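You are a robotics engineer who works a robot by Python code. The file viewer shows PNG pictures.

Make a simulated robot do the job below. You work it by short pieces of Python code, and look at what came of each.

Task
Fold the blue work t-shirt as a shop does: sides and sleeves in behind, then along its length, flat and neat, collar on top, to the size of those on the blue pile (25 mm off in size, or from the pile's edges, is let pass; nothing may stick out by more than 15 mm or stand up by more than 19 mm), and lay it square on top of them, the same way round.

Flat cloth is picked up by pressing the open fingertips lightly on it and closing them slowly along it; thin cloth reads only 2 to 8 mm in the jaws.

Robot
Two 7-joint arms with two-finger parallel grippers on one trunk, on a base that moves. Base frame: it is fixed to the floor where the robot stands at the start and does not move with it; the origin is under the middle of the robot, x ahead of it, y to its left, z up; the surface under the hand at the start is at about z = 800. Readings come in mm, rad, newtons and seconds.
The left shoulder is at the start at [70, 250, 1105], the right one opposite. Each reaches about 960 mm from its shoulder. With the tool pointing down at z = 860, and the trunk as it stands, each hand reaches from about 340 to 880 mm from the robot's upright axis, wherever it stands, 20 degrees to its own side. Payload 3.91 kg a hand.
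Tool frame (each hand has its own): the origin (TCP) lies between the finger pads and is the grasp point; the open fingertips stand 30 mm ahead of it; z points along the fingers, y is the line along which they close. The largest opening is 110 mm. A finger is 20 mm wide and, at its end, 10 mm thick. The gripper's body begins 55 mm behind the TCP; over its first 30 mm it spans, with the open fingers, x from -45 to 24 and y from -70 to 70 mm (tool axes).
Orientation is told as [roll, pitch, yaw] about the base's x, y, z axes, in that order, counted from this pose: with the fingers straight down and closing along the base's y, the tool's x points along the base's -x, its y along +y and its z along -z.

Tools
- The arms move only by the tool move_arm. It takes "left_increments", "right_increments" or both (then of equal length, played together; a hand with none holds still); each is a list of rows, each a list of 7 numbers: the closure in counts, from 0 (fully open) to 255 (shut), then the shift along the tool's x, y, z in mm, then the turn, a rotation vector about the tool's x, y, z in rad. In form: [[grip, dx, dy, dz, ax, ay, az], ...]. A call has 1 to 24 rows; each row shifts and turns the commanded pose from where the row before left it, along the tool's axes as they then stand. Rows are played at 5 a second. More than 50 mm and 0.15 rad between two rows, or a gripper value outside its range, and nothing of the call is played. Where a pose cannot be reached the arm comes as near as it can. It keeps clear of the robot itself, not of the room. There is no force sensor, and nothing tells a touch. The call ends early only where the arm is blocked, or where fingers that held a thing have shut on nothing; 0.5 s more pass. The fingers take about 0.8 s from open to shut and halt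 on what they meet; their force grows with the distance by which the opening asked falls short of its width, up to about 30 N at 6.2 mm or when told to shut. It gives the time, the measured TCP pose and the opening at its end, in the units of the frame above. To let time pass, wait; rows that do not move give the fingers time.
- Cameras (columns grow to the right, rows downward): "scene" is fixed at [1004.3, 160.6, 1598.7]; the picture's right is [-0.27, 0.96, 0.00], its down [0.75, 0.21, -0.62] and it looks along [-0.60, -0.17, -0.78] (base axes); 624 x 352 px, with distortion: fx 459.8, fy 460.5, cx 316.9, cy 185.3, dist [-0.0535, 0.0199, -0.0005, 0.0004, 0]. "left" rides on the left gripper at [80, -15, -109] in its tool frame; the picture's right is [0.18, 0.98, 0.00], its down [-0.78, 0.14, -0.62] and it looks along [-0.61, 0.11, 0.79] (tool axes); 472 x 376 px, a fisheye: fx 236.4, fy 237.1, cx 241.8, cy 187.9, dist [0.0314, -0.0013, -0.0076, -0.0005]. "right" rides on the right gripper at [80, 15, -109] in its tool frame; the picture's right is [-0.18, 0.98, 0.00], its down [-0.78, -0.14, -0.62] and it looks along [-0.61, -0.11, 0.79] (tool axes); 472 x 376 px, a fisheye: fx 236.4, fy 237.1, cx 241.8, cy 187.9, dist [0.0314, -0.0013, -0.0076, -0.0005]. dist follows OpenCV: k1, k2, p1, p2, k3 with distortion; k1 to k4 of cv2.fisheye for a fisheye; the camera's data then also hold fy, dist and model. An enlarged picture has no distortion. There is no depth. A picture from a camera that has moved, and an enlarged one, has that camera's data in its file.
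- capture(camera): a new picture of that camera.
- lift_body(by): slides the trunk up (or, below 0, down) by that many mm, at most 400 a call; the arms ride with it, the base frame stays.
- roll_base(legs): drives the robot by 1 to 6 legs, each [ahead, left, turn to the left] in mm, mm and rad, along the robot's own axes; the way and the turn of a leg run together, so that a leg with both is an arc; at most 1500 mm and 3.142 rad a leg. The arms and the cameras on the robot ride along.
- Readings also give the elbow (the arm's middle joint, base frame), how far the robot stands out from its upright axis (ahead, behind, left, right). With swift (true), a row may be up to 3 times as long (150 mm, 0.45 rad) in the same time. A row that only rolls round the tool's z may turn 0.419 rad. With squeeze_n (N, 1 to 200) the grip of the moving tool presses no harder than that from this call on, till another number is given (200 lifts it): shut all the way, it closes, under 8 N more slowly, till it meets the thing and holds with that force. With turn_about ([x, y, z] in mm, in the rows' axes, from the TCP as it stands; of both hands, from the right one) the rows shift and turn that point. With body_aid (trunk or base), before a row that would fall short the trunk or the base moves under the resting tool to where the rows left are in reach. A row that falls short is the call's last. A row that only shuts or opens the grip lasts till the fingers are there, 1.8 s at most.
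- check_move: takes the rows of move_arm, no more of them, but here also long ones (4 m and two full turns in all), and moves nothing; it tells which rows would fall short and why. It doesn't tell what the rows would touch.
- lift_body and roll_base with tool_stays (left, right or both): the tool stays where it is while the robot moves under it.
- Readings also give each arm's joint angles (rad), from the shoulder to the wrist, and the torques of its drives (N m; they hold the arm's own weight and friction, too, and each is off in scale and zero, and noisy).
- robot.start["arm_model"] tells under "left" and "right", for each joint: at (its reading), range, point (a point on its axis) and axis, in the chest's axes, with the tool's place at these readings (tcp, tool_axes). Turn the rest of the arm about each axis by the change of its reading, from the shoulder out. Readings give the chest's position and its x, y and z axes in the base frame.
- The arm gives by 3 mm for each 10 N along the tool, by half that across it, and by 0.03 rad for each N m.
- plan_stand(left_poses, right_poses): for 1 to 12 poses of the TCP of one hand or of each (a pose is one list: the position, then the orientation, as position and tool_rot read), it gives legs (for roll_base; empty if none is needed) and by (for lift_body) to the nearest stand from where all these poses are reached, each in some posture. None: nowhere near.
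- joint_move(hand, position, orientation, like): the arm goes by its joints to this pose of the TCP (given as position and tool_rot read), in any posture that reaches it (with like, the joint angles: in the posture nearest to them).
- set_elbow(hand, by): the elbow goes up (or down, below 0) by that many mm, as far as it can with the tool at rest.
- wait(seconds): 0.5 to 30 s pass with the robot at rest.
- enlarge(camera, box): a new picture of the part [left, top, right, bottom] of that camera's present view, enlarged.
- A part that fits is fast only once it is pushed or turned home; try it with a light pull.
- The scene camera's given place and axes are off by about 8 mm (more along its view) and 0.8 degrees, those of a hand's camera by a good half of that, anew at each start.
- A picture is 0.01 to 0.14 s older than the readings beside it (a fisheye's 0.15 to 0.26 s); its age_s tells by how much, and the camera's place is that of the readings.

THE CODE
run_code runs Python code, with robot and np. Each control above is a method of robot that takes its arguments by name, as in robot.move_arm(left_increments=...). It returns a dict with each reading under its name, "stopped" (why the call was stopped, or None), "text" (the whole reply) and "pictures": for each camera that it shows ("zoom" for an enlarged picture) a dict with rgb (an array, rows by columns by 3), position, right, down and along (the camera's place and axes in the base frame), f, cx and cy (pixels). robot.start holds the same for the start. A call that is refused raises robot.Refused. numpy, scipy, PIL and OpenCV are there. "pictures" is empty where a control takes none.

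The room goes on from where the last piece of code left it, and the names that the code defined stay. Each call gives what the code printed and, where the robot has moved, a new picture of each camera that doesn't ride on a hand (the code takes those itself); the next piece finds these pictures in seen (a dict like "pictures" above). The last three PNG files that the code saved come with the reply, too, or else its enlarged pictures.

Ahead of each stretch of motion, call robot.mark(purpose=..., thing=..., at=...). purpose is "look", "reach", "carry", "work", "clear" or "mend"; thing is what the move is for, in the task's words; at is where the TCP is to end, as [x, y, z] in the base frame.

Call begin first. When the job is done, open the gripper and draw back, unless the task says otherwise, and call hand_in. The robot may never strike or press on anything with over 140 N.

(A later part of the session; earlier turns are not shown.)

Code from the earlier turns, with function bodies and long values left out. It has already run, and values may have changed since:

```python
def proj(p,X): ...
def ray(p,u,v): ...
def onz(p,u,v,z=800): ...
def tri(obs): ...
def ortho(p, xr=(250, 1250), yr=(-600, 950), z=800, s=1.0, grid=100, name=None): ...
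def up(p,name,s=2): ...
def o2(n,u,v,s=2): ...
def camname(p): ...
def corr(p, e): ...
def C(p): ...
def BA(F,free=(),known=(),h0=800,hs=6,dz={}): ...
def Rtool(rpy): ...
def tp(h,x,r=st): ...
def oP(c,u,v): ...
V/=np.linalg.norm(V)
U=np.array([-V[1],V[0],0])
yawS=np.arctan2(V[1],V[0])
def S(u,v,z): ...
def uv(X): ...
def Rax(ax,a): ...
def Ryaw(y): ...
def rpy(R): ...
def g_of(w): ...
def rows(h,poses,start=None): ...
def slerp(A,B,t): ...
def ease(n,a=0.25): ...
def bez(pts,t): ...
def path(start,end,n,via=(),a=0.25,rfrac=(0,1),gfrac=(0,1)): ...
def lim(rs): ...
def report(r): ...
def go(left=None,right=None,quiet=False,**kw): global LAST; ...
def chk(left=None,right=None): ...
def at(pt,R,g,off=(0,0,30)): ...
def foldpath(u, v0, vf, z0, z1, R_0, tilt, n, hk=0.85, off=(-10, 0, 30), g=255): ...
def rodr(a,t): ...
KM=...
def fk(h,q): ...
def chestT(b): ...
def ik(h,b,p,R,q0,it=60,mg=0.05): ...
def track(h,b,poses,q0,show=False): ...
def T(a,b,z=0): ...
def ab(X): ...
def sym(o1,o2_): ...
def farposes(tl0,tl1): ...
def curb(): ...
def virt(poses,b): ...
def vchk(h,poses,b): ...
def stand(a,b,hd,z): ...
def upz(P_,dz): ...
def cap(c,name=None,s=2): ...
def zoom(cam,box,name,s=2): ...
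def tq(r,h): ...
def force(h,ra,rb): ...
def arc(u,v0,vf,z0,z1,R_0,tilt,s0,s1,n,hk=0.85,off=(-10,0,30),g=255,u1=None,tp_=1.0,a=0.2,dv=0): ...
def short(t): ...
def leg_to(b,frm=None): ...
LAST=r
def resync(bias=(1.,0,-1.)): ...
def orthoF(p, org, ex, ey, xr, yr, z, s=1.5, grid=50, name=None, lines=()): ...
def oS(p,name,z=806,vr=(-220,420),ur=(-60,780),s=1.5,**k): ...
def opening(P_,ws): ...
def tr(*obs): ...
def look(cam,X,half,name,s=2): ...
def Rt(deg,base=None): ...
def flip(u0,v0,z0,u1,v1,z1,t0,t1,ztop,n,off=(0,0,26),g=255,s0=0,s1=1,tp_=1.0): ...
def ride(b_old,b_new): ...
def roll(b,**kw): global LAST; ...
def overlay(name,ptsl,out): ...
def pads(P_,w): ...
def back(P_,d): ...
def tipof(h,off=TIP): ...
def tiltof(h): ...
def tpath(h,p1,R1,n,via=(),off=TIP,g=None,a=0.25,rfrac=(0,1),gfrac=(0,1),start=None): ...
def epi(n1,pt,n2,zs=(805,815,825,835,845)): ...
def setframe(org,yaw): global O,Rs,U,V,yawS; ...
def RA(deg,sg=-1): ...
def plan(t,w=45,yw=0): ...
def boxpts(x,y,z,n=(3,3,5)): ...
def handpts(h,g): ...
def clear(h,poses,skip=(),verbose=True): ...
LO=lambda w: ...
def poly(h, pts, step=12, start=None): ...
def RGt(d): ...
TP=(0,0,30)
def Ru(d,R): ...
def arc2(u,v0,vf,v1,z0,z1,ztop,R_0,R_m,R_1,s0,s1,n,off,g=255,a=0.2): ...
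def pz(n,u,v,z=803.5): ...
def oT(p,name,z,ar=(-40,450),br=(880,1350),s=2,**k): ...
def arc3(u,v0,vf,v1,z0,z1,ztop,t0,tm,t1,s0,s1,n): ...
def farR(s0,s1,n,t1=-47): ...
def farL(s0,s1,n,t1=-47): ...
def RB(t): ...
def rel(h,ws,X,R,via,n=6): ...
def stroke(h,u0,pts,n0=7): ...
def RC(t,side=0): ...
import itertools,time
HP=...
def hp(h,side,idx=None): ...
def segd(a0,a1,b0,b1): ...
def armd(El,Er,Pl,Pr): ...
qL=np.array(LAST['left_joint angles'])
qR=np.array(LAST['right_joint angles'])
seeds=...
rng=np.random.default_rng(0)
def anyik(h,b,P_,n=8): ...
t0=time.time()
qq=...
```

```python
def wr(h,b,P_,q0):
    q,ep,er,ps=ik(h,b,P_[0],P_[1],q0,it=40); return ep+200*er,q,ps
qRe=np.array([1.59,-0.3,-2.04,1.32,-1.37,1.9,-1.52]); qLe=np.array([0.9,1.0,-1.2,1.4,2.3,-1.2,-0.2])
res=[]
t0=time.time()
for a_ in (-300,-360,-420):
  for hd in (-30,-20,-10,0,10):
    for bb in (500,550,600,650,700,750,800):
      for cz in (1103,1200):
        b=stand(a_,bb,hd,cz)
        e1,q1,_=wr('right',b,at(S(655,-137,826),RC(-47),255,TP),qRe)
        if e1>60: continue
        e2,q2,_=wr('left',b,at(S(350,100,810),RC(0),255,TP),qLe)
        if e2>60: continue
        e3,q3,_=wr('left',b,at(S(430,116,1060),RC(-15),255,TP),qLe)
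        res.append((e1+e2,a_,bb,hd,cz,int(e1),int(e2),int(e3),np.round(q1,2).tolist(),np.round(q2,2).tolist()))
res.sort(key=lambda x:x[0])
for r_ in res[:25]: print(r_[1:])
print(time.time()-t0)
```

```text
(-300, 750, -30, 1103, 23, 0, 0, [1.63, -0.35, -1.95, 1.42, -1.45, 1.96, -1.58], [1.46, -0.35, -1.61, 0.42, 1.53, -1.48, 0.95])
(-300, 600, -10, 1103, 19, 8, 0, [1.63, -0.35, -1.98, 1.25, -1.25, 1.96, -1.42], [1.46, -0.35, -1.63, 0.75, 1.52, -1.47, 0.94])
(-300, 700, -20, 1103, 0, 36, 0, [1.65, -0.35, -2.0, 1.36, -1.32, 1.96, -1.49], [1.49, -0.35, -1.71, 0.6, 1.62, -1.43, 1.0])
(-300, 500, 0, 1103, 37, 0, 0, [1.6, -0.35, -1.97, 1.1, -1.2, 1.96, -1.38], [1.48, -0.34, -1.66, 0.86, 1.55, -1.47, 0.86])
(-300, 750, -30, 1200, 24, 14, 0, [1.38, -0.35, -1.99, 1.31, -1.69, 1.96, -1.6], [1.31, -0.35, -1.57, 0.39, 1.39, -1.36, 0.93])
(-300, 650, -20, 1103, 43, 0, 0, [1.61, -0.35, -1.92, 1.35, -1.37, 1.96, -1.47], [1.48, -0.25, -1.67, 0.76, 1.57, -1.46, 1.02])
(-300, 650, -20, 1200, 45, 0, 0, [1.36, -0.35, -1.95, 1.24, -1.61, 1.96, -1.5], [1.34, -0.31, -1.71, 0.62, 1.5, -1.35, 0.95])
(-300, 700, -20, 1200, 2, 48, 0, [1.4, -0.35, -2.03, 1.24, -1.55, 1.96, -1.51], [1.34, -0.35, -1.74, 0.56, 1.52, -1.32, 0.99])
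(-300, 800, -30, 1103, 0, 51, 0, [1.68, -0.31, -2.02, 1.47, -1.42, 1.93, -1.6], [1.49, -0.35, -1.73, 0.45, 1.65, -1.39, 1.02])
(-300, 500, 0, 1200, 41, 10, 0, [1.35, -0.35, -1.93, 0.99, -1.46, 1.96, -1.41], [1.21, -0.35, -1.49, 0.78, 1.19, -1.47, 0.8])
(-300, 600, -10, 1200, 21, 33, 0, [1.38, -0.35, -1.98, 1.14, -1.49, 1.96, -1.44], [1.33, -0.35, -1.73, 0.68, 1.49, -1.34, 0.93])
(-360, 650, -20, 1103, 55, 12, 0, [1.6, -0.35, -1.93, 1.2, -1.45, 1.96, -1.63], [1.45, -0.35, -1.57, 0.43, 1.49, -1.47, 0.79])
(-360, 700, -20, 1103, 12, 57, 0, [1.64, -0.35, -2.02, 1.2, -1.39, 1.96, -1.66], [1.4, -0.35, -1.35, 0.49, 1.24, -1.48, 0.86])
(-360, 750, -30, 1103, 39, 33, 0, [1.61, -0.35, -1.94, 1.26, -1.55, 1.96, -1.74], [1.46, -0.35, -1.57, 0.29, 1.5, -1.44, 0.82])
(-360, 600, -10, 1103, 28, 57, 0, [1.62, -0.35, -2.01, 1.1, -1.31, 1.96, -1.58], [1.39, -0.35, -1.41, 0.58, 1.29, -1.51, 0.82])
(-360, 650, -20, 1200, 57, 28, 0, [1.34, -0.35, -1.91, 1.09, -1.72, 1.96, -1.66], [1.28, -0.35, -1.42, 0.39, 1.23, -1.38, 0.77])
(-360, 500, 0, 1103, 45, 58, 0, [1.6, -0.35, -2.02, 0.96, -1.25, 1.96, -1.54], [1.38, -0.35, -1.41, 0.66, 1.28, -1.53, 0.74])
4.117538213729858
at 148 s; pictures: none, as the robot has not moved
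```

```python
res=[]
for a_ in (-300,-260,-220):
  for hd in (-35,-25,-15,-5):
    for bb in range(520,860,30):
        b=stand(a_,bb,hd,1103)
        def mg(h,P_,q0):
            e,q,ps=wr(h,b,P_,q0); rg=KM[h]['rg']
            return (min((q-rg[:,0]).min(),(rg[:,1]-q).min())-0.05)-e/300,q,ps
        m1,q1,p1=mg('right',at(S(660,-137,826),RC(-47),255,TP),qRe)
        m2,q2,p2=mg('left',at(S(350,100,810),RC(0),255,TP),qLe)
        m3,q3,p3=mg('left',at(S(660,117,826),RC(-47),255,TP),qLe)
        res.append((min(m1,m2),a_,bb,hd,round(m1,2),round(m2,2),round(m3,2),np.round(q1,2).tolist(),np.round(q2,2).tolist(),ab(p3[3])))
res.sort(key=lambda x:-x[0])
for r_ in res[:14]: print(r_[1:])
```

```text
(-220, 820, -35, np.float64(0.02), np.float64(-0.0), np.float64(0.71), [1.69, -0.33, -1.99, 1.68, -1.39, 1.92, -1.44], [1.45, -0.35, -1.57, 0.54, 1.48, -1.49, 1.16], array([ 306.1, 1176.2, 1014.8]))
(-220, 670, -15, np.float64(0.01), np.float64(-0.01), np.float64(0.86), [1.62, -0.33, -1.95, 1.54, -1.22, 1.95, -1.21], [1.42, -0.35, -1.57, 0.91, 1.43, -1.52, 1.18], array([ 196.4, 1121.2,  995. ]))
(-220, 730, -25, np.float64(-0.01), np.float64(0.05), np.float64(0.76), [1.63, -0.35, -1.95, 1.6, -1.31, 1.96, -1.31], [1.48, -0.3, -1.66, 0.84, 1.55, -1.47, 1.23], array([ 246.1, 1152. , 1004.6]))
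(-220, 580, -5, np.float64(-0.01), np.float64(0.01), np.float64(0.79), [1.6, -0.35, -1.94, 1.38, -1.15, 1.96, -1.17], [1.47, -0.34, -1.66, 1.06, 1.51, -1.48, 1.14], array([ 136.2, 1064.8,  989.9]))
(-260, 730, -25, np.float64(-0.02), np.float64(0.0), np.float64(0.86), [1.64, -0.35, -1.97, 1.49, -1.34, 1.96, -1.42], [1.48, -0.35, -1.67, 0.64, 1.57, -1.46, 1.08], array([ 215.6, 1134.1, 1002.6]))
(-220, 790, -35, np.float64(-0.04), np.float64(0.13), np.float64(0.67), [1.64, -0.35, -1.94, 1.65, -1.41, 1.96, -1.43], [1.49, -0.22, -1.67, 0.78, 1.57, -1.46, 1.27], array([ 293.8, 1171.8, 1016. ]))
(-260, 820, -35, np.float64(0.01), np.float64(-0.05), np.float64(0.84), [1.69, -0.34, -2.0, 1.56, -1.42, 1.92, -1.56], [1.45, -0.35, -1.57, 0.45, 1.49, -1.47, 1.06], array([ 270.9, 1163.2, 1011.8]))
(-260, 790, -35, np.float64(-0.06), np.float64(0.08), np.float64(0.8), [1.64, -0.35, -1.95, 1.55, -1.46, 1.96, -1.54], [1.48, -0.27, -1.67, 0.58, 1.59, -1.46, 1.12], array([ 260.1, 1158.1, 1013.1]))
(-220, 640, -15, np.float64(-0.06), np.float64(0.08), np.float64(0.84), [1.6, -0.35, -1.92, 1.49, -1.24, 1.96, -1.22], [1.48, -0.27, -1.66, 1.03, 1.53, -1.47, 1.23], array([ 183.3, 1110.8,  996. ]))
(-260, 640, -15, np.float64(-0.06), np.float64(0.04), np.float64(0.8), [1.62, -0.35, -1.95, 1.4, -1.26, 1.96, -1.33], [1.48, -0.31, -1.66, 0.87, 1.55, -1.47, 1.09], array([ 158.4, 1088.3,  995.6]))
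(-300, 730, -25, np.float64(-0.04), np.float64(-0.07), np.float64(0.82), [1.64, -0.35, -1.98, 1.39, -1.38, 1.96, -1.54], [1.49, -0.35, -1.7, 0.52, 1.62, -1.44, 0.99], array([ 185.7, 1112.4, 1001.2]))
(-300, 640, -15, np.float64(-0.08), np.float64(-0.02), np.float64(0.77), [1.63, -0.35, -1.97, 1.3, -1.3, 1.96, -1.45], [1.44, -0.35, -1.57, 0.69, 1.46, -1.5, 0.96], array([ 134. , 1061.6,  996.2]))
(-260, 580, -5, np.float64(-0.01), np.float64(-0.08), np.float64(0.76), [1.63, -0.35, -1.98, 1.29, -1.16, 1.96, -1.29], [1.48, -0.35, -1.68, 0.91, 1.56, -1.46, 1.05], array([ 115.4, 1037.6,  991.7]))
(-300, 790, -35, np.float64(-0.09), np.float64(-0.02), np.float64(0.85), [1.63, -0.35, -1.94, 1.44, -1.52, 1.96, -1.65], [1.46, -0.35, -1.57, 0.32, 1.5, -1.48, 0.93], array([ 227.3, 1140.8, 1010.2]))
at 148 s; pictures: none, as the robot has not moved
```

```python
vL,vR=88,-97
N=22
pl=tpath('left',S(16,vL,862),RC(0),N,via=[S(330,20,960),S(60,vL,930)],off=TP,g=g_of(30),rfrac=(0,.85))
pr=tpath('right',S(16,vR,862),RC(0),N,via=[S(-10,-60,900)],off=TP,g=g_of(30),rfrac=(0,.85))
print(lim(rows('left',pl)),lim(rows('right',pr))); clear('left',pl); clear('right',pr)
chk(pl,pr)
def sub(P_,k): return P_[k-1::k]
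lift=[(16,805),(60,905),(134,1005),(196,1080)]
L2=sub(pl,2)+[at(S(u,vL+(10 if u>20 else 0),z),RC(0),255,TP) for u,z in lift]
R2=sub(pr,2)+[at(S(u,vR-(10 if u>20 else 0),z),RC(0),255,TP) for u,z in lift]
chk(L2,R2)
b=curb()
w,ql,El=track('left',b,pl+L2[-4:],qL); w2,qr,Er=track('right',b,pr+R2[-4:],qR)
print(w,w2,ql,qr,armd(El,Er,pl+L2[-4:],pr+R2[-4:]).round())
```

```text
(np.float64(30.7), np.float64(0.109)) (np.float64(6.6), np.float64(0.109))
left clear: {}
right clear: {}
every row is in reach
every row is in reach
16.626127468372577 0.07276195704669065 [ 2.3  0.8 -2.2  1.7  2.1 -1.5  1. ] [ 2.1 -0.2 -1.5  1.4 -1.1  1.6 -1.7] [411. 413. 416. 420. 418. 392. 366. 341. 316. 292. 270. 248. 228. 211. 196. 184. 178. 176. 179. 177. 176. 176. 177. 190. 178. 165.]
at 148 s; pictures: scene
```

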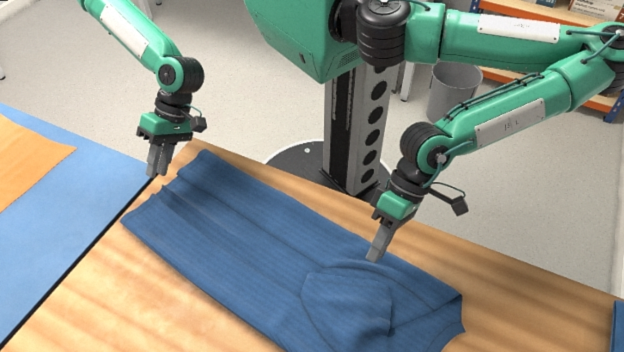

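```python
robot.mark(purpose='reach',thing='hem of the blue t-shirt',at=[float(x) for x in pl[-1][0]])
r=go(pl,pr); rfree=r
look('left',S(10,vL,808),75,'zl4'); look('right',S(10,vR,808),75,'zr4'); cap('scene','s38')
```

```text
left pos [ 571.7 -360.9  892.6] err [-1.2 -0.7  0.6] roterr(mrad) [-3.2 -3.1  2.3] grip 29.7 elbow [594.0, 10.0, 1059.8]
    q [1.442, 0.499, -1.436, 1.599, 1.452, -1.644, 1.351] tq [31.93, 0.56, 12.44, 0.75, 0.08, -0.15, -0.12]
right pos [ 399.2 -297.2  892.7] err [ 0.2 -0.1  0.7] roterr(mrad) [ 0.7  1.9 -0.7] grip 29.0 elbow [207.1, -595.2, 1191.9]
    q [1.808, 0.157, -1.854, 1.892, -1.419, 1.269, -1.726] tq [17.03, 0.83, 6.56, -2.34, 0.02, -0.05, 0.08]
clock 153.2 stopped None base [1.5, -94.1, -0.616] chest [4.5, -94.1, 1103.5]
at 153 s; pictures: scene, zl4.png, zr4.png, s38.png
```

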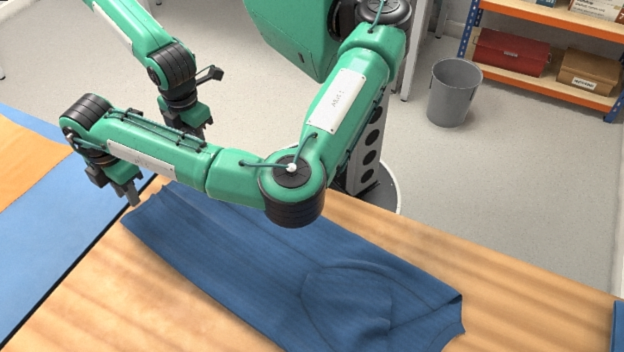

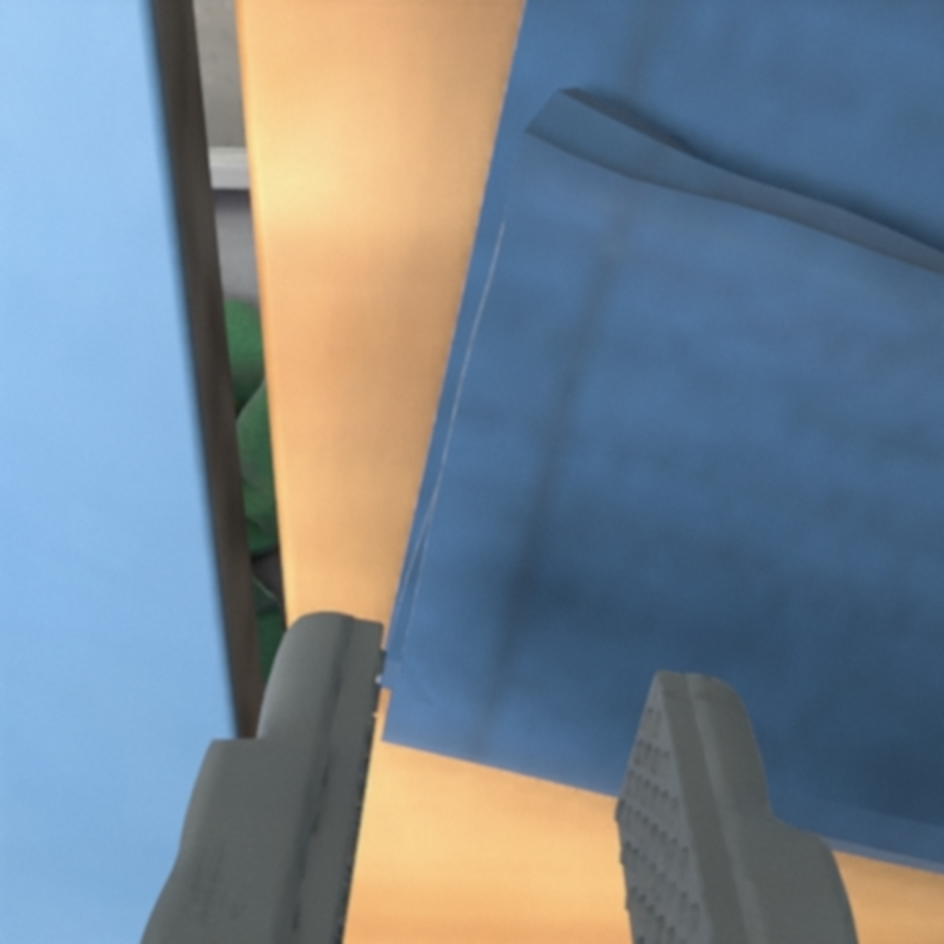

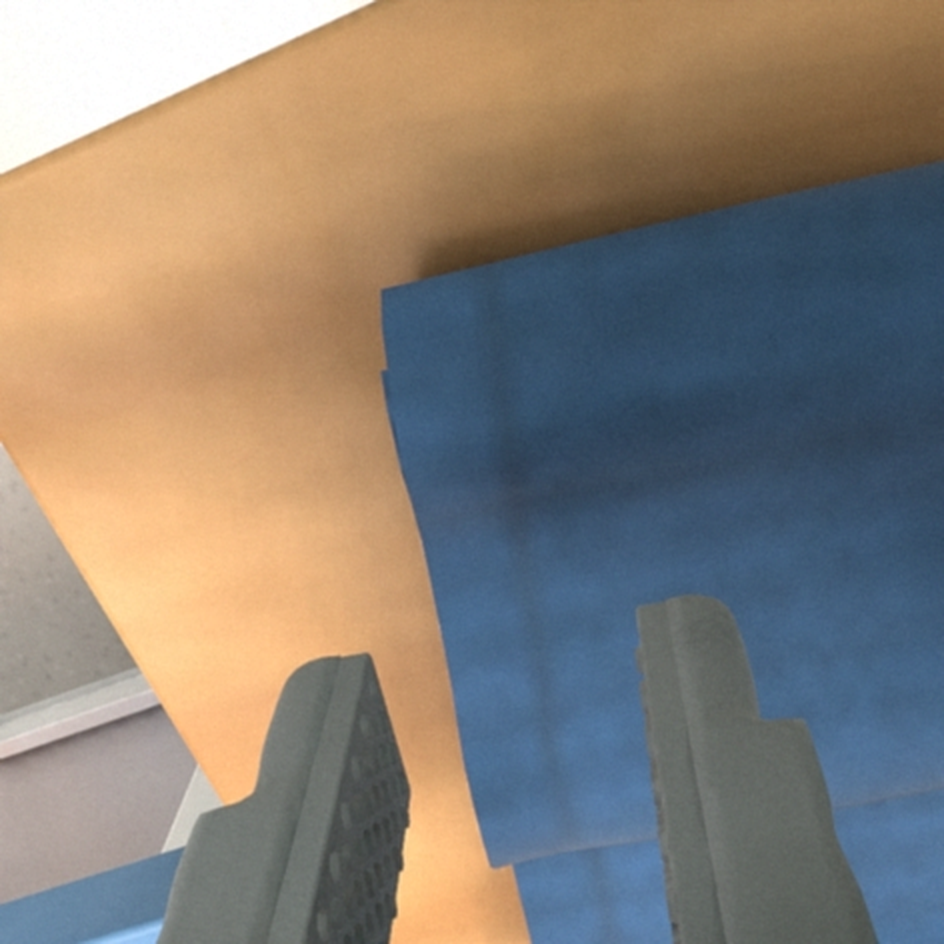

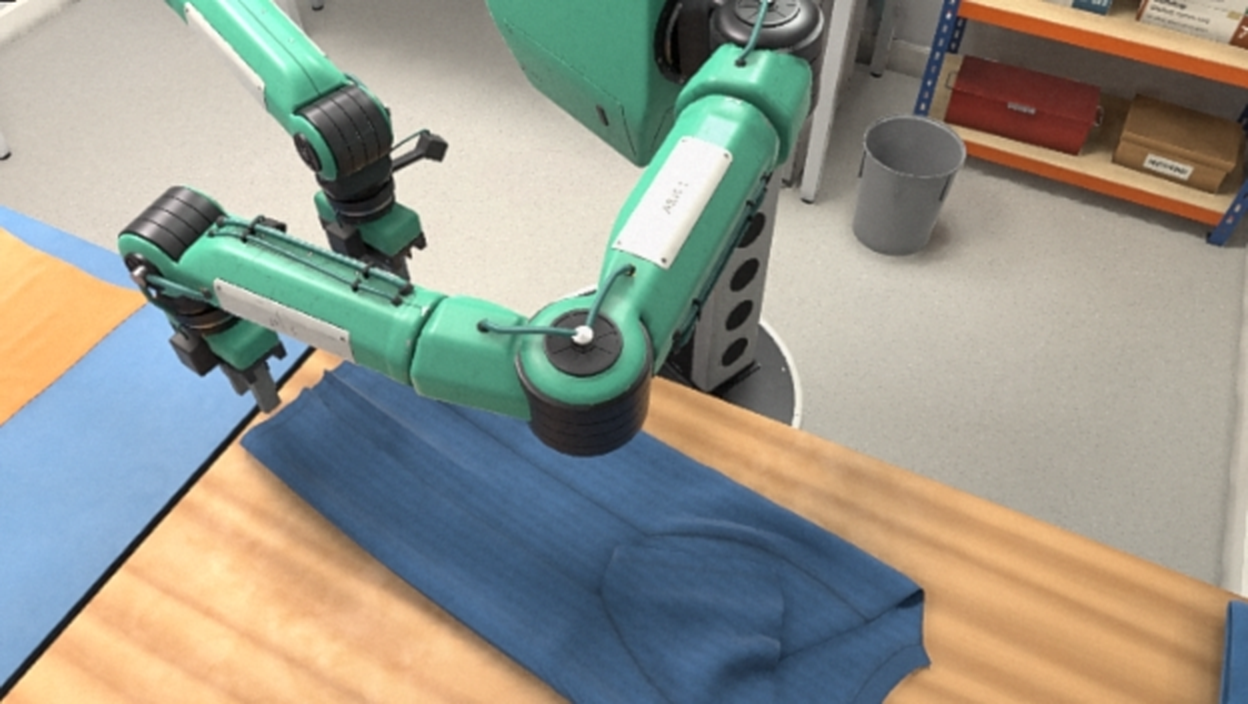

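```python
for nm,pts in [('zl4',[(383,740),(388,688),(400,590),(420,490),(440,400),(470,260),(505,90),(527,128),(505,215),(465,380),(435,500),(412,610),(565,89),(700,815)]),('zr4',[(382,290),(383,372),(400,460),(420,540),(440,620),(465,760),(492,867),(513,867),(528,940),(700,215)])]:
    for p in pts: print(nm,p,pz(nm,*p,z=803),pz(nm,*p,z=809))
print(tr(o2('zl4',383,740),o2('zs3',370,510)), tr(o2('zr4',492,867),o2('zs3',706,234)), tr(o2('zl4',527,128),o2('zr3',431,722)))
```

```text
zl4 (383, 740) [  1.1 130.2 803. ] [  1.1 126.5 809. ]
zl4 (388, 688) [  0.5 120.  803. ] [  0.5 116.6 809. ]
zl4 (400, 590) [ -0.1 102.2 803. ] [ -0.1  99.3 809. ]
zl4 (420, 490) [  0.5  85.5 803. ] [  0.5  83.2 809. ]
zl4 (440, 400) [  1.2  71.9 803. ] [  1.2  70.  809. ]
zl4 (470, 260) [  2.1  52.8 803. ] [  2.1  51.5 809. ]
zl4 (505, 90) [  2.9  32.6 803. ] [  2.8  32.  809. ]
zl4 (527, 128) [  6.5  36.1 803. ] [  6.3  35.4 809. ]
zl4 (505, 215) [  5.7  46.5 803. ] [  5.5  45.4 809. ]
zl4 (465, 380) [  4.3  68.4 803. ] [  4.1  66.6 809. ]
zl4 (435, 500) [  3.   86.6 803. ] [  2.9  84.3 809. ]
zl4 (412, 610) [  2.3 105.2 803. ] [  2.2 102.3 809. ]
zl4 (565, 89) [ 10.3  31.1 803. ] [ 10.   30.5 809. ]
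zl4 (700, 815) [ 59.1 134.5 803. ] [ 57.2 130.6 809. ]
zr4 (382, 290) [   2.2 -131.4  803. ] [   3.1 -132.5  809. ]
zr4 (383, 372) [  -0.3 -120.8  803. ] [   0.7 -122.3  809. ]
zr4 (400, 460) [  -0.9 -108.1  803. ] [   0.1 -109.9  809. ]
zr4 (420, 540) [ -0.7 -95.4 803. ] [  0.3 -97.7 809. ]
zr4 (440, 620) [ -0.6 -81.7 803. ] [  0.4 -84.5 809. ]
zr4 (465, 760) [ -2.  -55.2 803. ] [ -1.  -58.7 809. ]
zr4 (492, 867) [ -1.9 -31.7 803. ] [ -0.8 -36.  809. ]
zr4 (513, 867) [  2. -31. 803.] [  2.9 -35.4 809. ]
zr4 (528, 940) [  1.6 -13.3 803. ] [  2.6 -18.2 809. ]
zr4 (700, 215) [  46.3 -133.1  803. ] [  45.8 -134.2  809. ]
(array([  0.6, 125.1, 812.3]), array([0.8, 0.8])) (array([  0.1, -38.2, 811.4]), array([0.6, 0.6])) (array([  5.8,  33.2, 830.2]), array([0.5, 0.5]))
at 153 s; pictures: none, as the robot has not moved
```

```python
vL,vR=86,-97
uL,uR=25.5,24
ZP=803
dl=tpath('left',S(uL,vL,ZP),RC(0),7,via=[S(uL,vL,845)],off=TP,g=g_of(30),a=.4); dr=tpath('right',S(uR,vR,ZP),RC(0),7,via=[S(uR,vR,845)],off=TP,g=g_of(30),a=.4)
clear('left',dl); clear('right',dr)
robot.mark(purpose='reach',thing='hem of the blue t-shirt',at=[float(x) for x in dl[-1][0]])
r=go(dl,dr)
print(force('left',rfree,r),force('right',rfree,r))
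look('left',S(25,vL,808),70,'zl5'); look('right',S(25,vR,808),70,'zr5')
```

```text
left clear: {'finger/table': (2.0, 6), 'finger/side': (26.8, 6)}
right clear: {'finger/table': (2.0, 6), 'finger/leg': (28.0, 6)}
left pos [ 573.1 -351.2  836.7] err [-1.2 -0.6  3.7] roterr(mrad) [-3.6 -4.   2.3] grip 29.7 elbow [591.1, 21.0, 1030.9]
    q [1.358, 0.52, -1.464, 1.602, 1.379, -1.571, 1.337] tq [28.19, 0.33, 9.43, 0.86, 0.18, -0.11, -0.18]
right pos [ 401.3 -289.6  837. ] err [-0.5 -0.   4. ] roterr(mrad) [-1.9  0.7 -0.7] grip 29.0 elbow [221.9, -587.0, 1158.0]
    q [1.723, 0.117, -1.92, 1.861, -1.518, 1.213, -1.695] tq [14.78, -0.24, 4.11, -0.89, -0.06, -0.25, 0.06]
clock 154.9 stopped None base [1.5, -94.1, -0.616] chest [3.3, -93.6, 1103.7]
[1.2 0.4 6.7] [2.3 0.5 5.5]
at 155 s; pictures: scene, zl5.png, zr5.png
```

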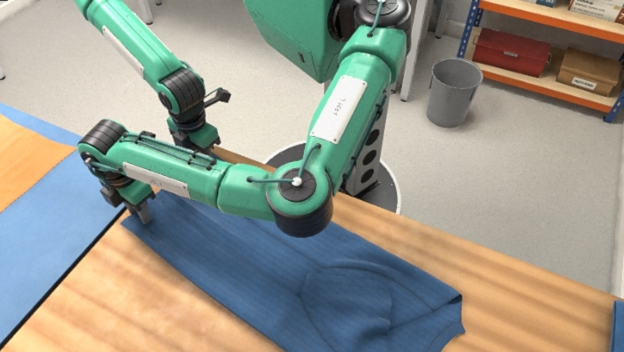

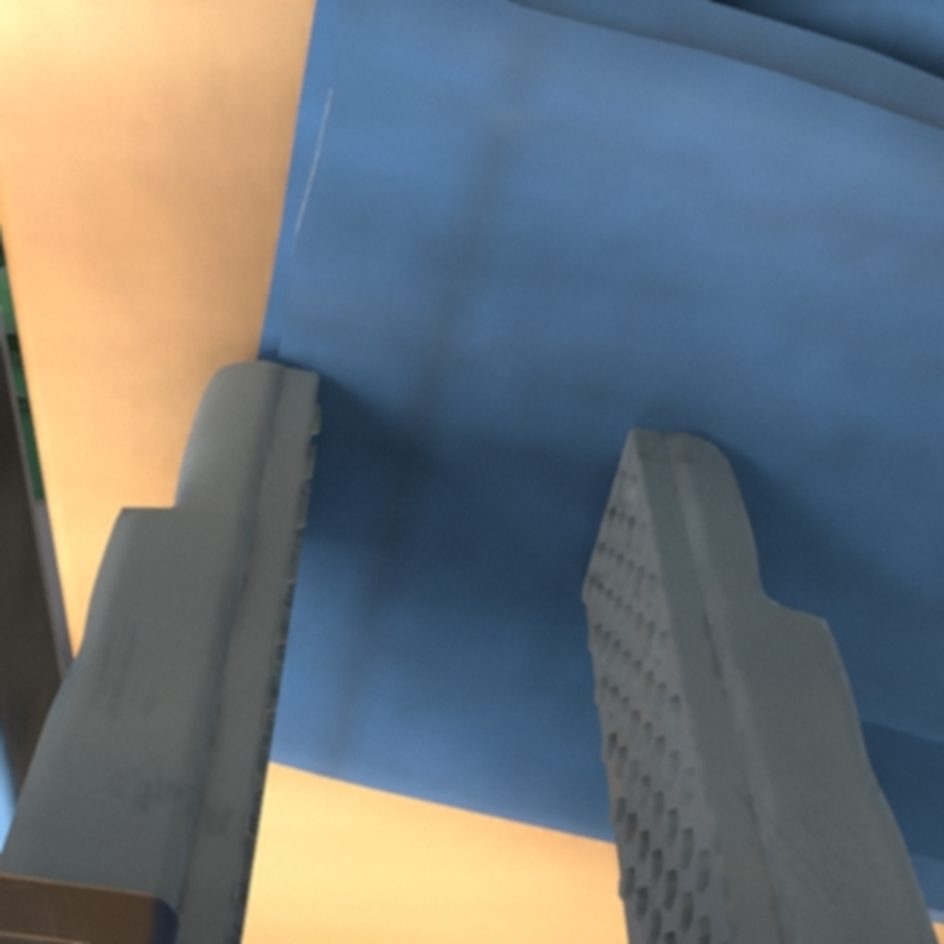

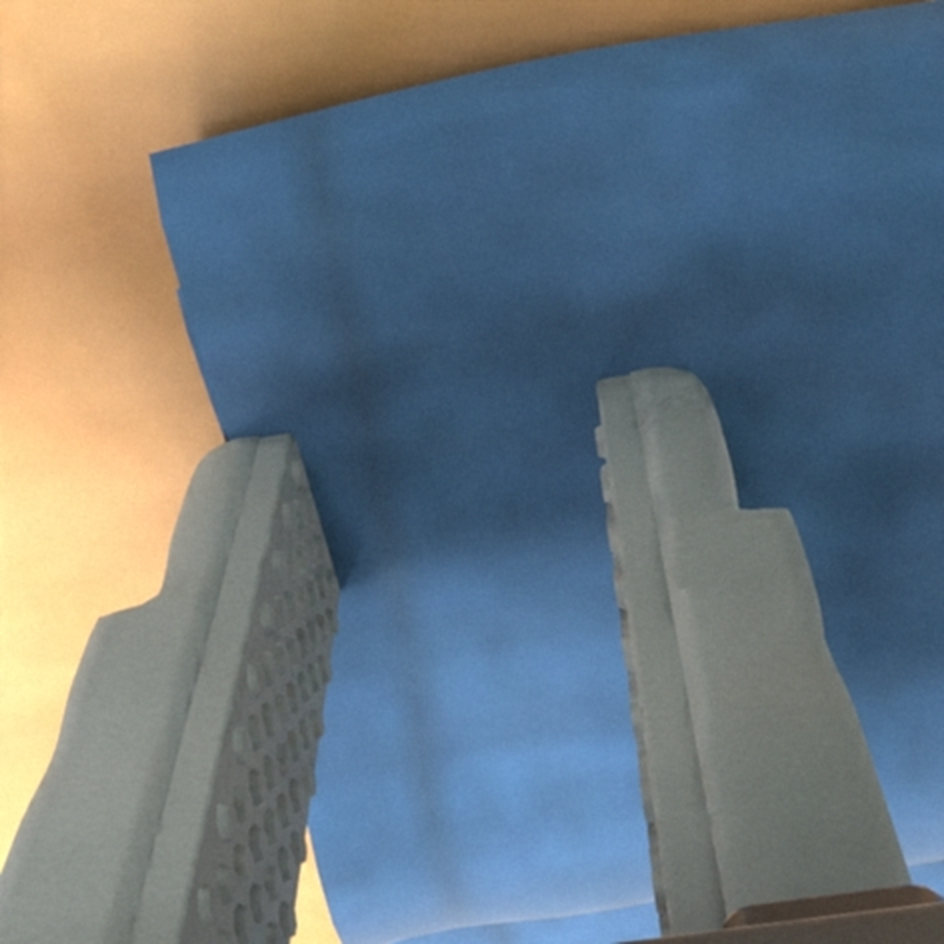

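```python
ws=[26,22,18,14,10,6,2,0,0]
def closing(u,v,z,R):
    return [at(S(u+(30-max(w,5))/2*0.85,v,z),R,g_of(w) if w>0 else 255,TP) for w in ws]
cl=closing(uL,vL,ZP,RC(0)); cr=closing(uR,vR,ZP,RC(0))
robot.mark(purpose='work',thing='pinch the hem of the blue t-shirt',at=[float(x) for x in cl[-1][0]])
r=go(cl,cr)
look('left',S(30,vL,808),70,'zl6'); look('right',S(30,vR,808),70,'zr6')
```

```text
left pos [ 576.9 -341.2  836.1] err [-1.  -0.6  3.1] roterr(mrad) [-7.3 -2.7  0.3] grip 1.3 elbow [591.9, 31.9, 1030.0]
    q [1.354, 0.546, -1.461, 1.623, 1.379, -1.569, 1.33] tq [28.33, 0.63, 9.46, 0.8, 0.19, -0.31, -0.15]
right pos [ 405.4 -279.6  836.7] err [-0.  -0.   3.7] roterr(mrad) [ 0.   0.  -0.7] grip 1.5 elbow [228.0, -579.9, 1156.2]
    q [1.719, 0.094, -1.915, 1.845, -1.517, 1.215, -1.686] tq [15.43, 0.49, 5.01, -1.03, -0.16, -0.11, 0.13]
clock 162.3 stopped None base [1.5, -94.1, -0.616] chest [3.4, -93.6, 1103.4]
at 162 s; pictures: scene, zl6.png, zr6.png
```

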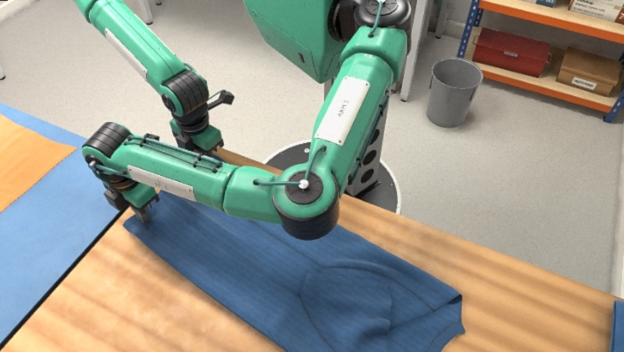

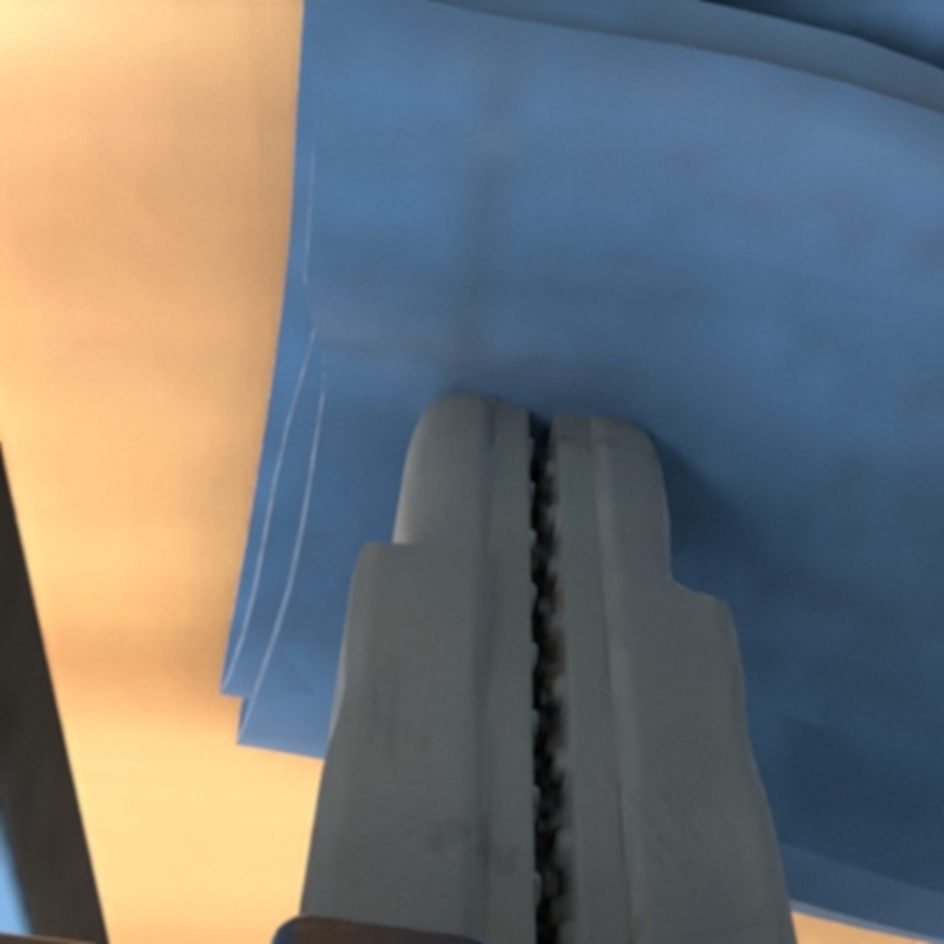

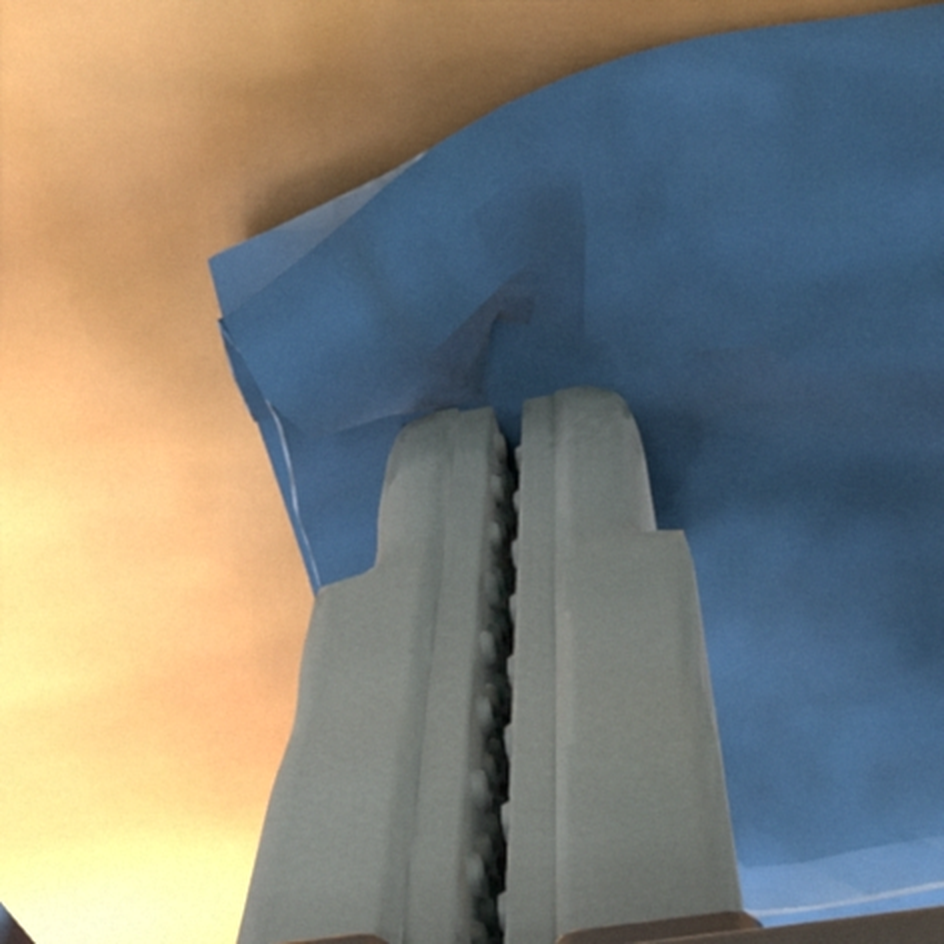

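```python
def reopen(h,v):
    u=uv(tipof(h,TP))[0]
    return [at(S(u,v,807.5),RC(0),255,TP),at(S(u,v,811),RC(0),g_of(14),TP),at(S(u-5,v,820),RC(2),g_of(26),TP),at(S(24,v,828),RC(4),g_of(38),TP),at(S(20,v,830),RC(5),g_of(40),TP)]
ol,or_=reopen('left',vL),reopen('right',vR)
robot.mark(purpose='mend',thing='grip the hem of the blue t-shirt anew',at=[float(x) for x in ol[-1][0]])
r=go(ol,or_); rfree=r
look('left',S(20,vL,808),70,'zl7'); look('right',S(20,vR,808),70,'zr7')
```

```text
left pos [ 570.2 -359.2  861.7] err [-1.3 -1.   1.8] roterr(mrad) [-1.3 -2.7  0.3] grip 40.9 elbow [591.0, -3.1, 1051.9]
    q [1.426, 0.466, -1.492, 1.567, 1.415, -1.667, 1.36] tq [32.23, 0.27, 12.03, 0.56, 0.12, -0.27, -0.15]
right pos [ 399.  -296.   860.2] err [-0.5 -0.2  0.3] roterr(mrad) [-2.5 -0.2 -0.7] grip 41.4 elbow [202.1, -608.9, 1164.9]
    q [1.742, 0.192, -1.878, 1.909, -1.491, 1.173, -1.726] tq [17.98, 1.01, 6.77, -1.29, 0.03, -0.02, 0.05]
clock 164.2 stopped None base [1.5, -94.1, -0.616] chest [4.3, -94.2, 1102.7]
at 164 s; pictures: scene, zl7.png, zr7.png
```

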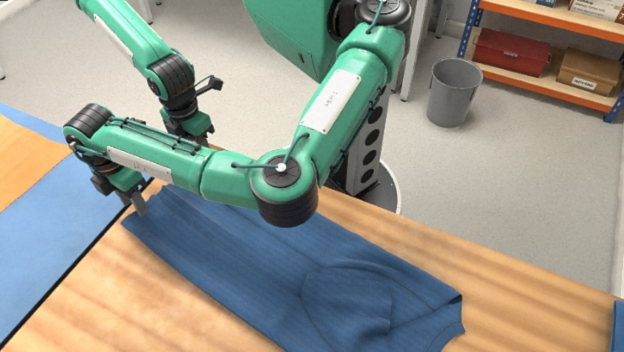

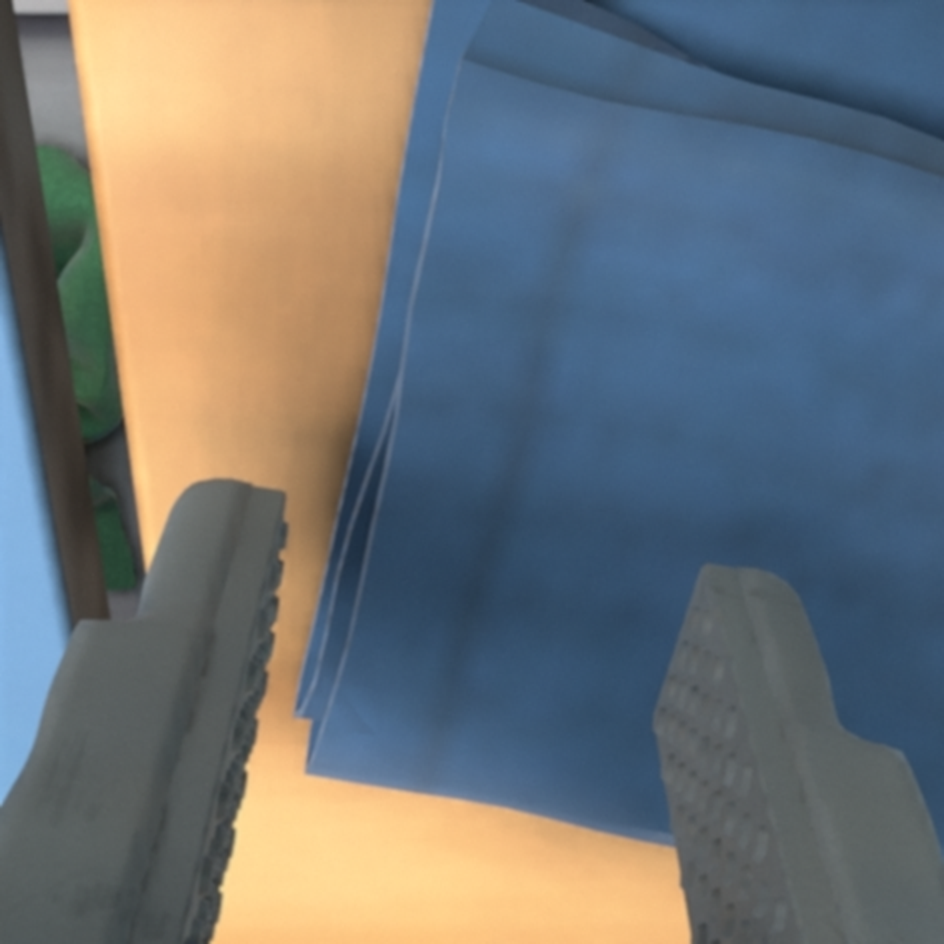

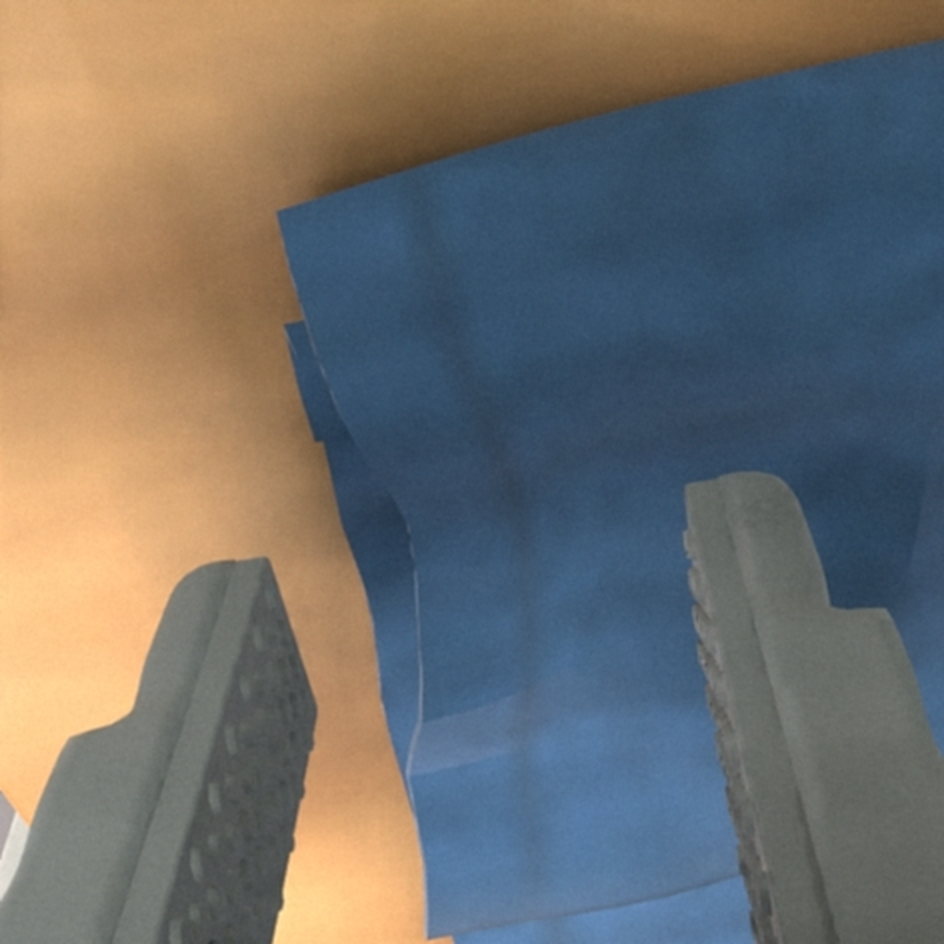

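```python
for nm,pts in [('zl7',[(307,772),(296,715),(325,570),(352,450),(372,360),(398,200),(362,570),(388,450),(410,320)]),('zr7',[(278,212),(285,325),(330,465),(350,550),(375,630),(385,720),(410,530),(420,640),(428,935)])]:
    for p in pts: print(nm,p,pz(nm,*p,z=803),pz(nm,*p,z=809))
```

```text
zl7 (307, 772) [  5.6 131.3 803. ] [  5.1 126.7 809. ]
zl7 (296, 715) [  3. 122. 803.] [  2.6 117.7 809. ]
zl7 (325, 570) [  3.9  99.6 803. ] [  3.5  96.1 809. ]
zl7 (352, 450) [  5.   83.2 803. ] [  4.5  80.4 809. ]
zl7 (372, 360) [  5.7  72.1 803. ] [  5.2  69.7 809. ]
zl7 (398, 200) [  5.8  54.5 803. ] [  5.3  52.8 809. ]
zl7 (362, 570) [  8.5  98.9 803. ] [  7.9  95.5 809. ]
zl7 (388, 450) [  9.1  82.6 803. ] [  8.5  79.8 809. ]
zl7 (410, 320) [  9.1  66.9 803. ] [  8.5  64.7 809. ]
zr7 (278, 212) [   5.3 -132.6  803. ] [   6. -134.  809.]
zr7 (285, 325) [   2.9 -121.1  803. ] [   3.7 -122.9  809. ]
zr7 (330, 465) [   3.7 -104.3  803. ] [   4.5 -106.8  809. ]
zr7 (350, 550) [  3.4 -93.3 803. ] [  4.1 -96.1 809. ]
zr7 (375, 630) [  3.8 -81.8 803. ] [  4.5 -85.1 809. ]
zr7 (385, 720) [  2.  -68.4 803. ] [  2.8 -72.2 809. ]
zr7 (410, 530) [ 11.  -94.3 803. ] [ 11.5 -97.1 809. ]
zr7 (420, 640) [  9.  -79.2 803. ] [  9.6 -82.6 809. ]
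zr7 (428, 935) [ -0.4 -30.  803. ] [  0.5 -35.3 809. ]
at 164 s; pictures: none, as the robot has not moved
```

```python
def pin(u,v,z,w,t): return at(S(u,v,z),RC(t),g_of(w) if w>0 else 255,(0,max(w,6)/2,30))
def down(v): return [pin(42,v,z,42,4.1) for z in (822,814,808,804.5,803)]
dl,dr=down(vL),down(vR)
clear('left',dl); clear('right',dr)
robot.mark(purpose='mend',thing='grip the hem of the blue t-shirt anew',at=[float(x) for x in dl[-1][0]])
r=go(dl,dr); print(force('left',rfree,r),force('right',rfree,r))
look('left',S(20,vL,808),70,'zl8'); look('right',S(20,vR,808),70,'zr8')
```

```text
left clear: {'finger/table': (-1.7, 4), 'finger/side': (16.5, 4)}
right clear: {'finger/table': (-1.7, 4), 'finger/leg': (24.3, 4)}
left pos [ 571.3 -357.5  834.6] err [-0.8 -0.7  3.2] roterr(mrad) [ 4.4 -3.7  1.3] grip 41.1 elbow [589.1, 0.0, 1037.1]
    q [1.384, 0.469, -1.501, 1.559, 1.382, -1.625, 1.347] tq [29.48, -0.46, 9.56, 0.74, 0.18, -0.14, -0.13]
right pos [ 399.8 -294.5  834.4] err [-0.2 -0.1  3. ] roterr(mrad) [ 7.  -2.5  0.3] grip 41.4 elbow [209.0, -604.0, 1149.1]
    q [1.703, 0.173, -1.911, 1.888, -1.534, 1.154, -1.719] tq [16.2, 0.76, 5.39, -0.78, -0.09, -0.08, 0.1]
clock 165.5 stopped None base [1.5, -94.1, -0.616] chest [3.8, -93.8, 1102.8]
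[0.7 1.1 5.3] [ 0.7 -0.   4. ]
at 166 s; pictures: scene, zl8.png, zr8.png
```

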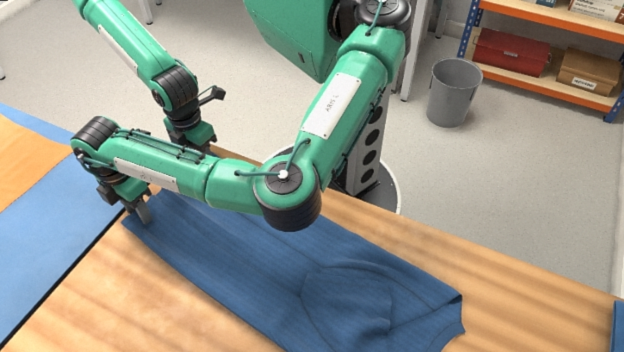

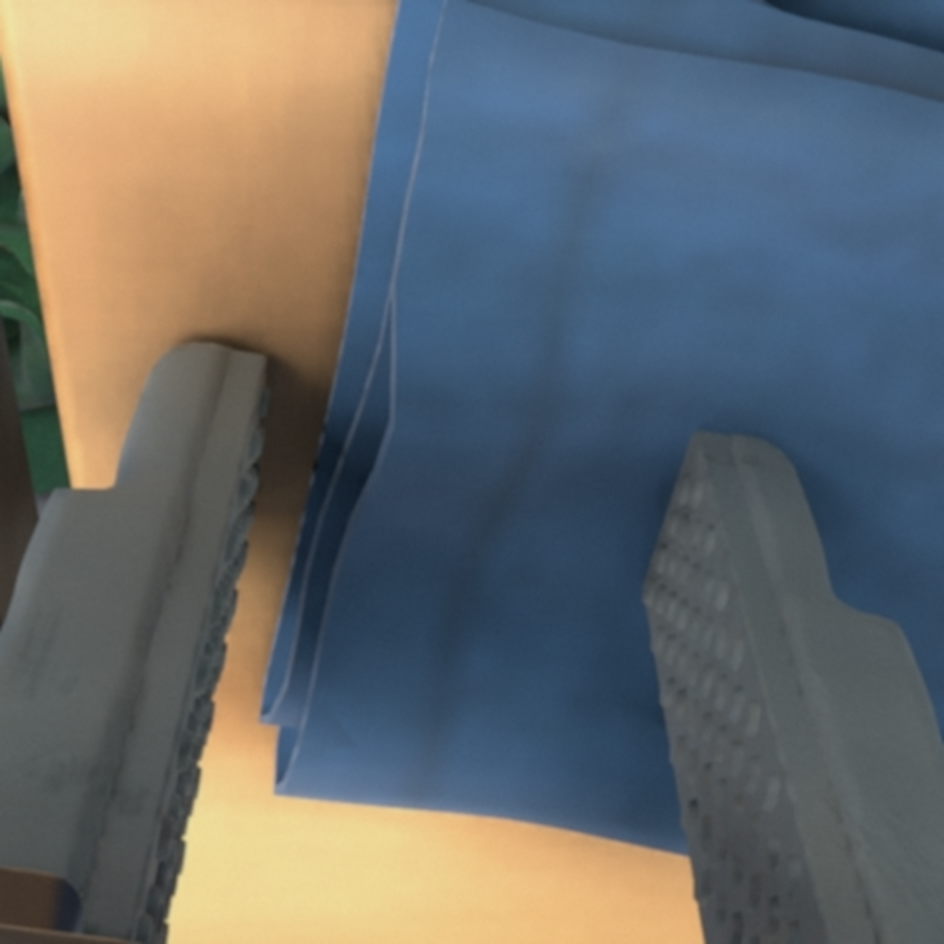

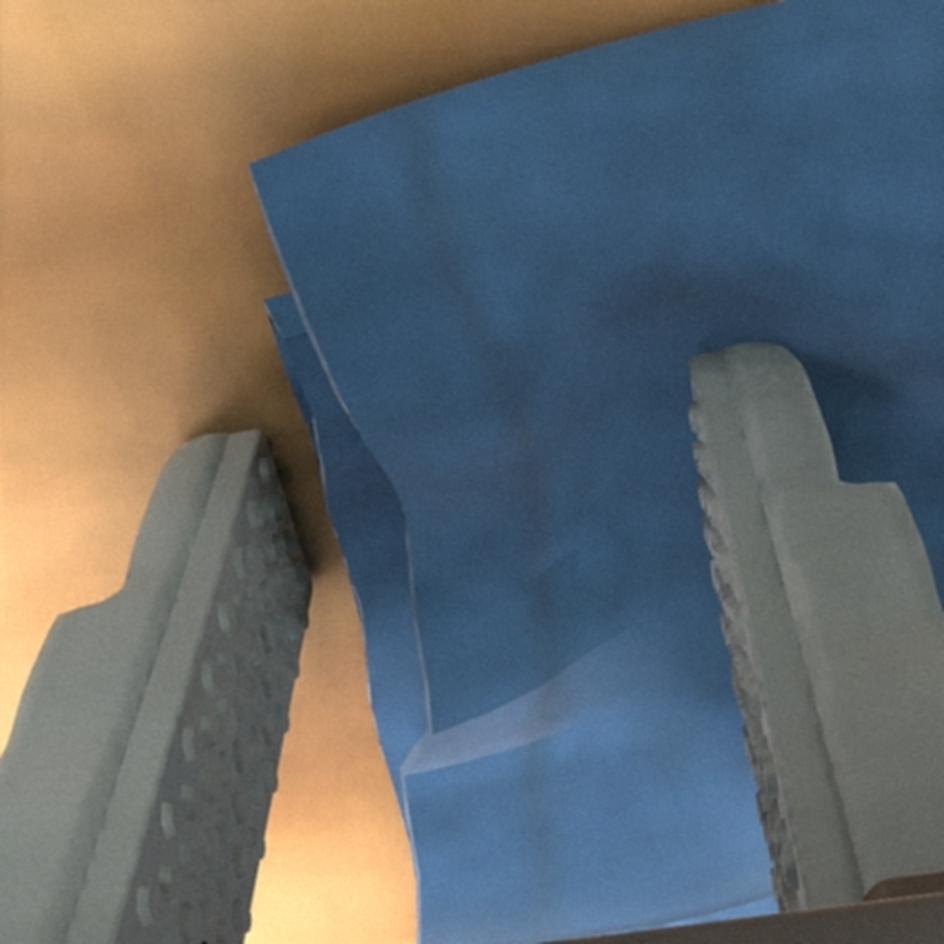

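```python
seq=[(37,4.6),(32,5.3),(27,6.2),(22,7.3),(17,8.6),(12,10),(7,10),(0,10),(0,10)]
cl=[pin(42,vL,802.7,w,t) for w,t in seq]; cr=[pin(42,vR,802.5,w,t) for w,t in seq]
robot.mark(purpose='work',thing='pinch the hem of the blue t-shirt',at=[float(x) for x in cl[-1][0]])
r=go(cl,cr)
look('left',S(35,vL,808),70,'zl9'); look('right',S(35,vR,808),70,'zr9')
```

```text
left pos [ 575.5 -344.7  835.2] err [-1.6 -1.9  3.5] roterr(mrad) [ 0.4 -3.3 -0.7] grip 5.9 elbow [588.9, -5.2, 1042.2]
    q [1.401, 0.459, -1.532, 1.55, 1.377, -1.702, 1.351] tq [29.3, 0.59, 9.24, 0.28, 0.11, -0.42, -0.13]
right pos [ 404.6 -281.9  835.2] err [-0.5 -1.6  3.7] roterr(mrad) [ 3.8 -5.6 -0.7] grip 4.8 elbow [202.9, -611.8, 1135.8]
    q [1.669, 0.197, -1.881, 1.895, -1.55, 1.087, -1.728] tq [16.01, -0.27, 5.27, -0.54, -0.18, -0.15, 0.06]
clock 172.6 stopped None base [1.5, -94.1, -0.616] chest [3.4, -94.1, 1102.6]
at 173 s; pictures: scene, zl9.png, zr9.png
```

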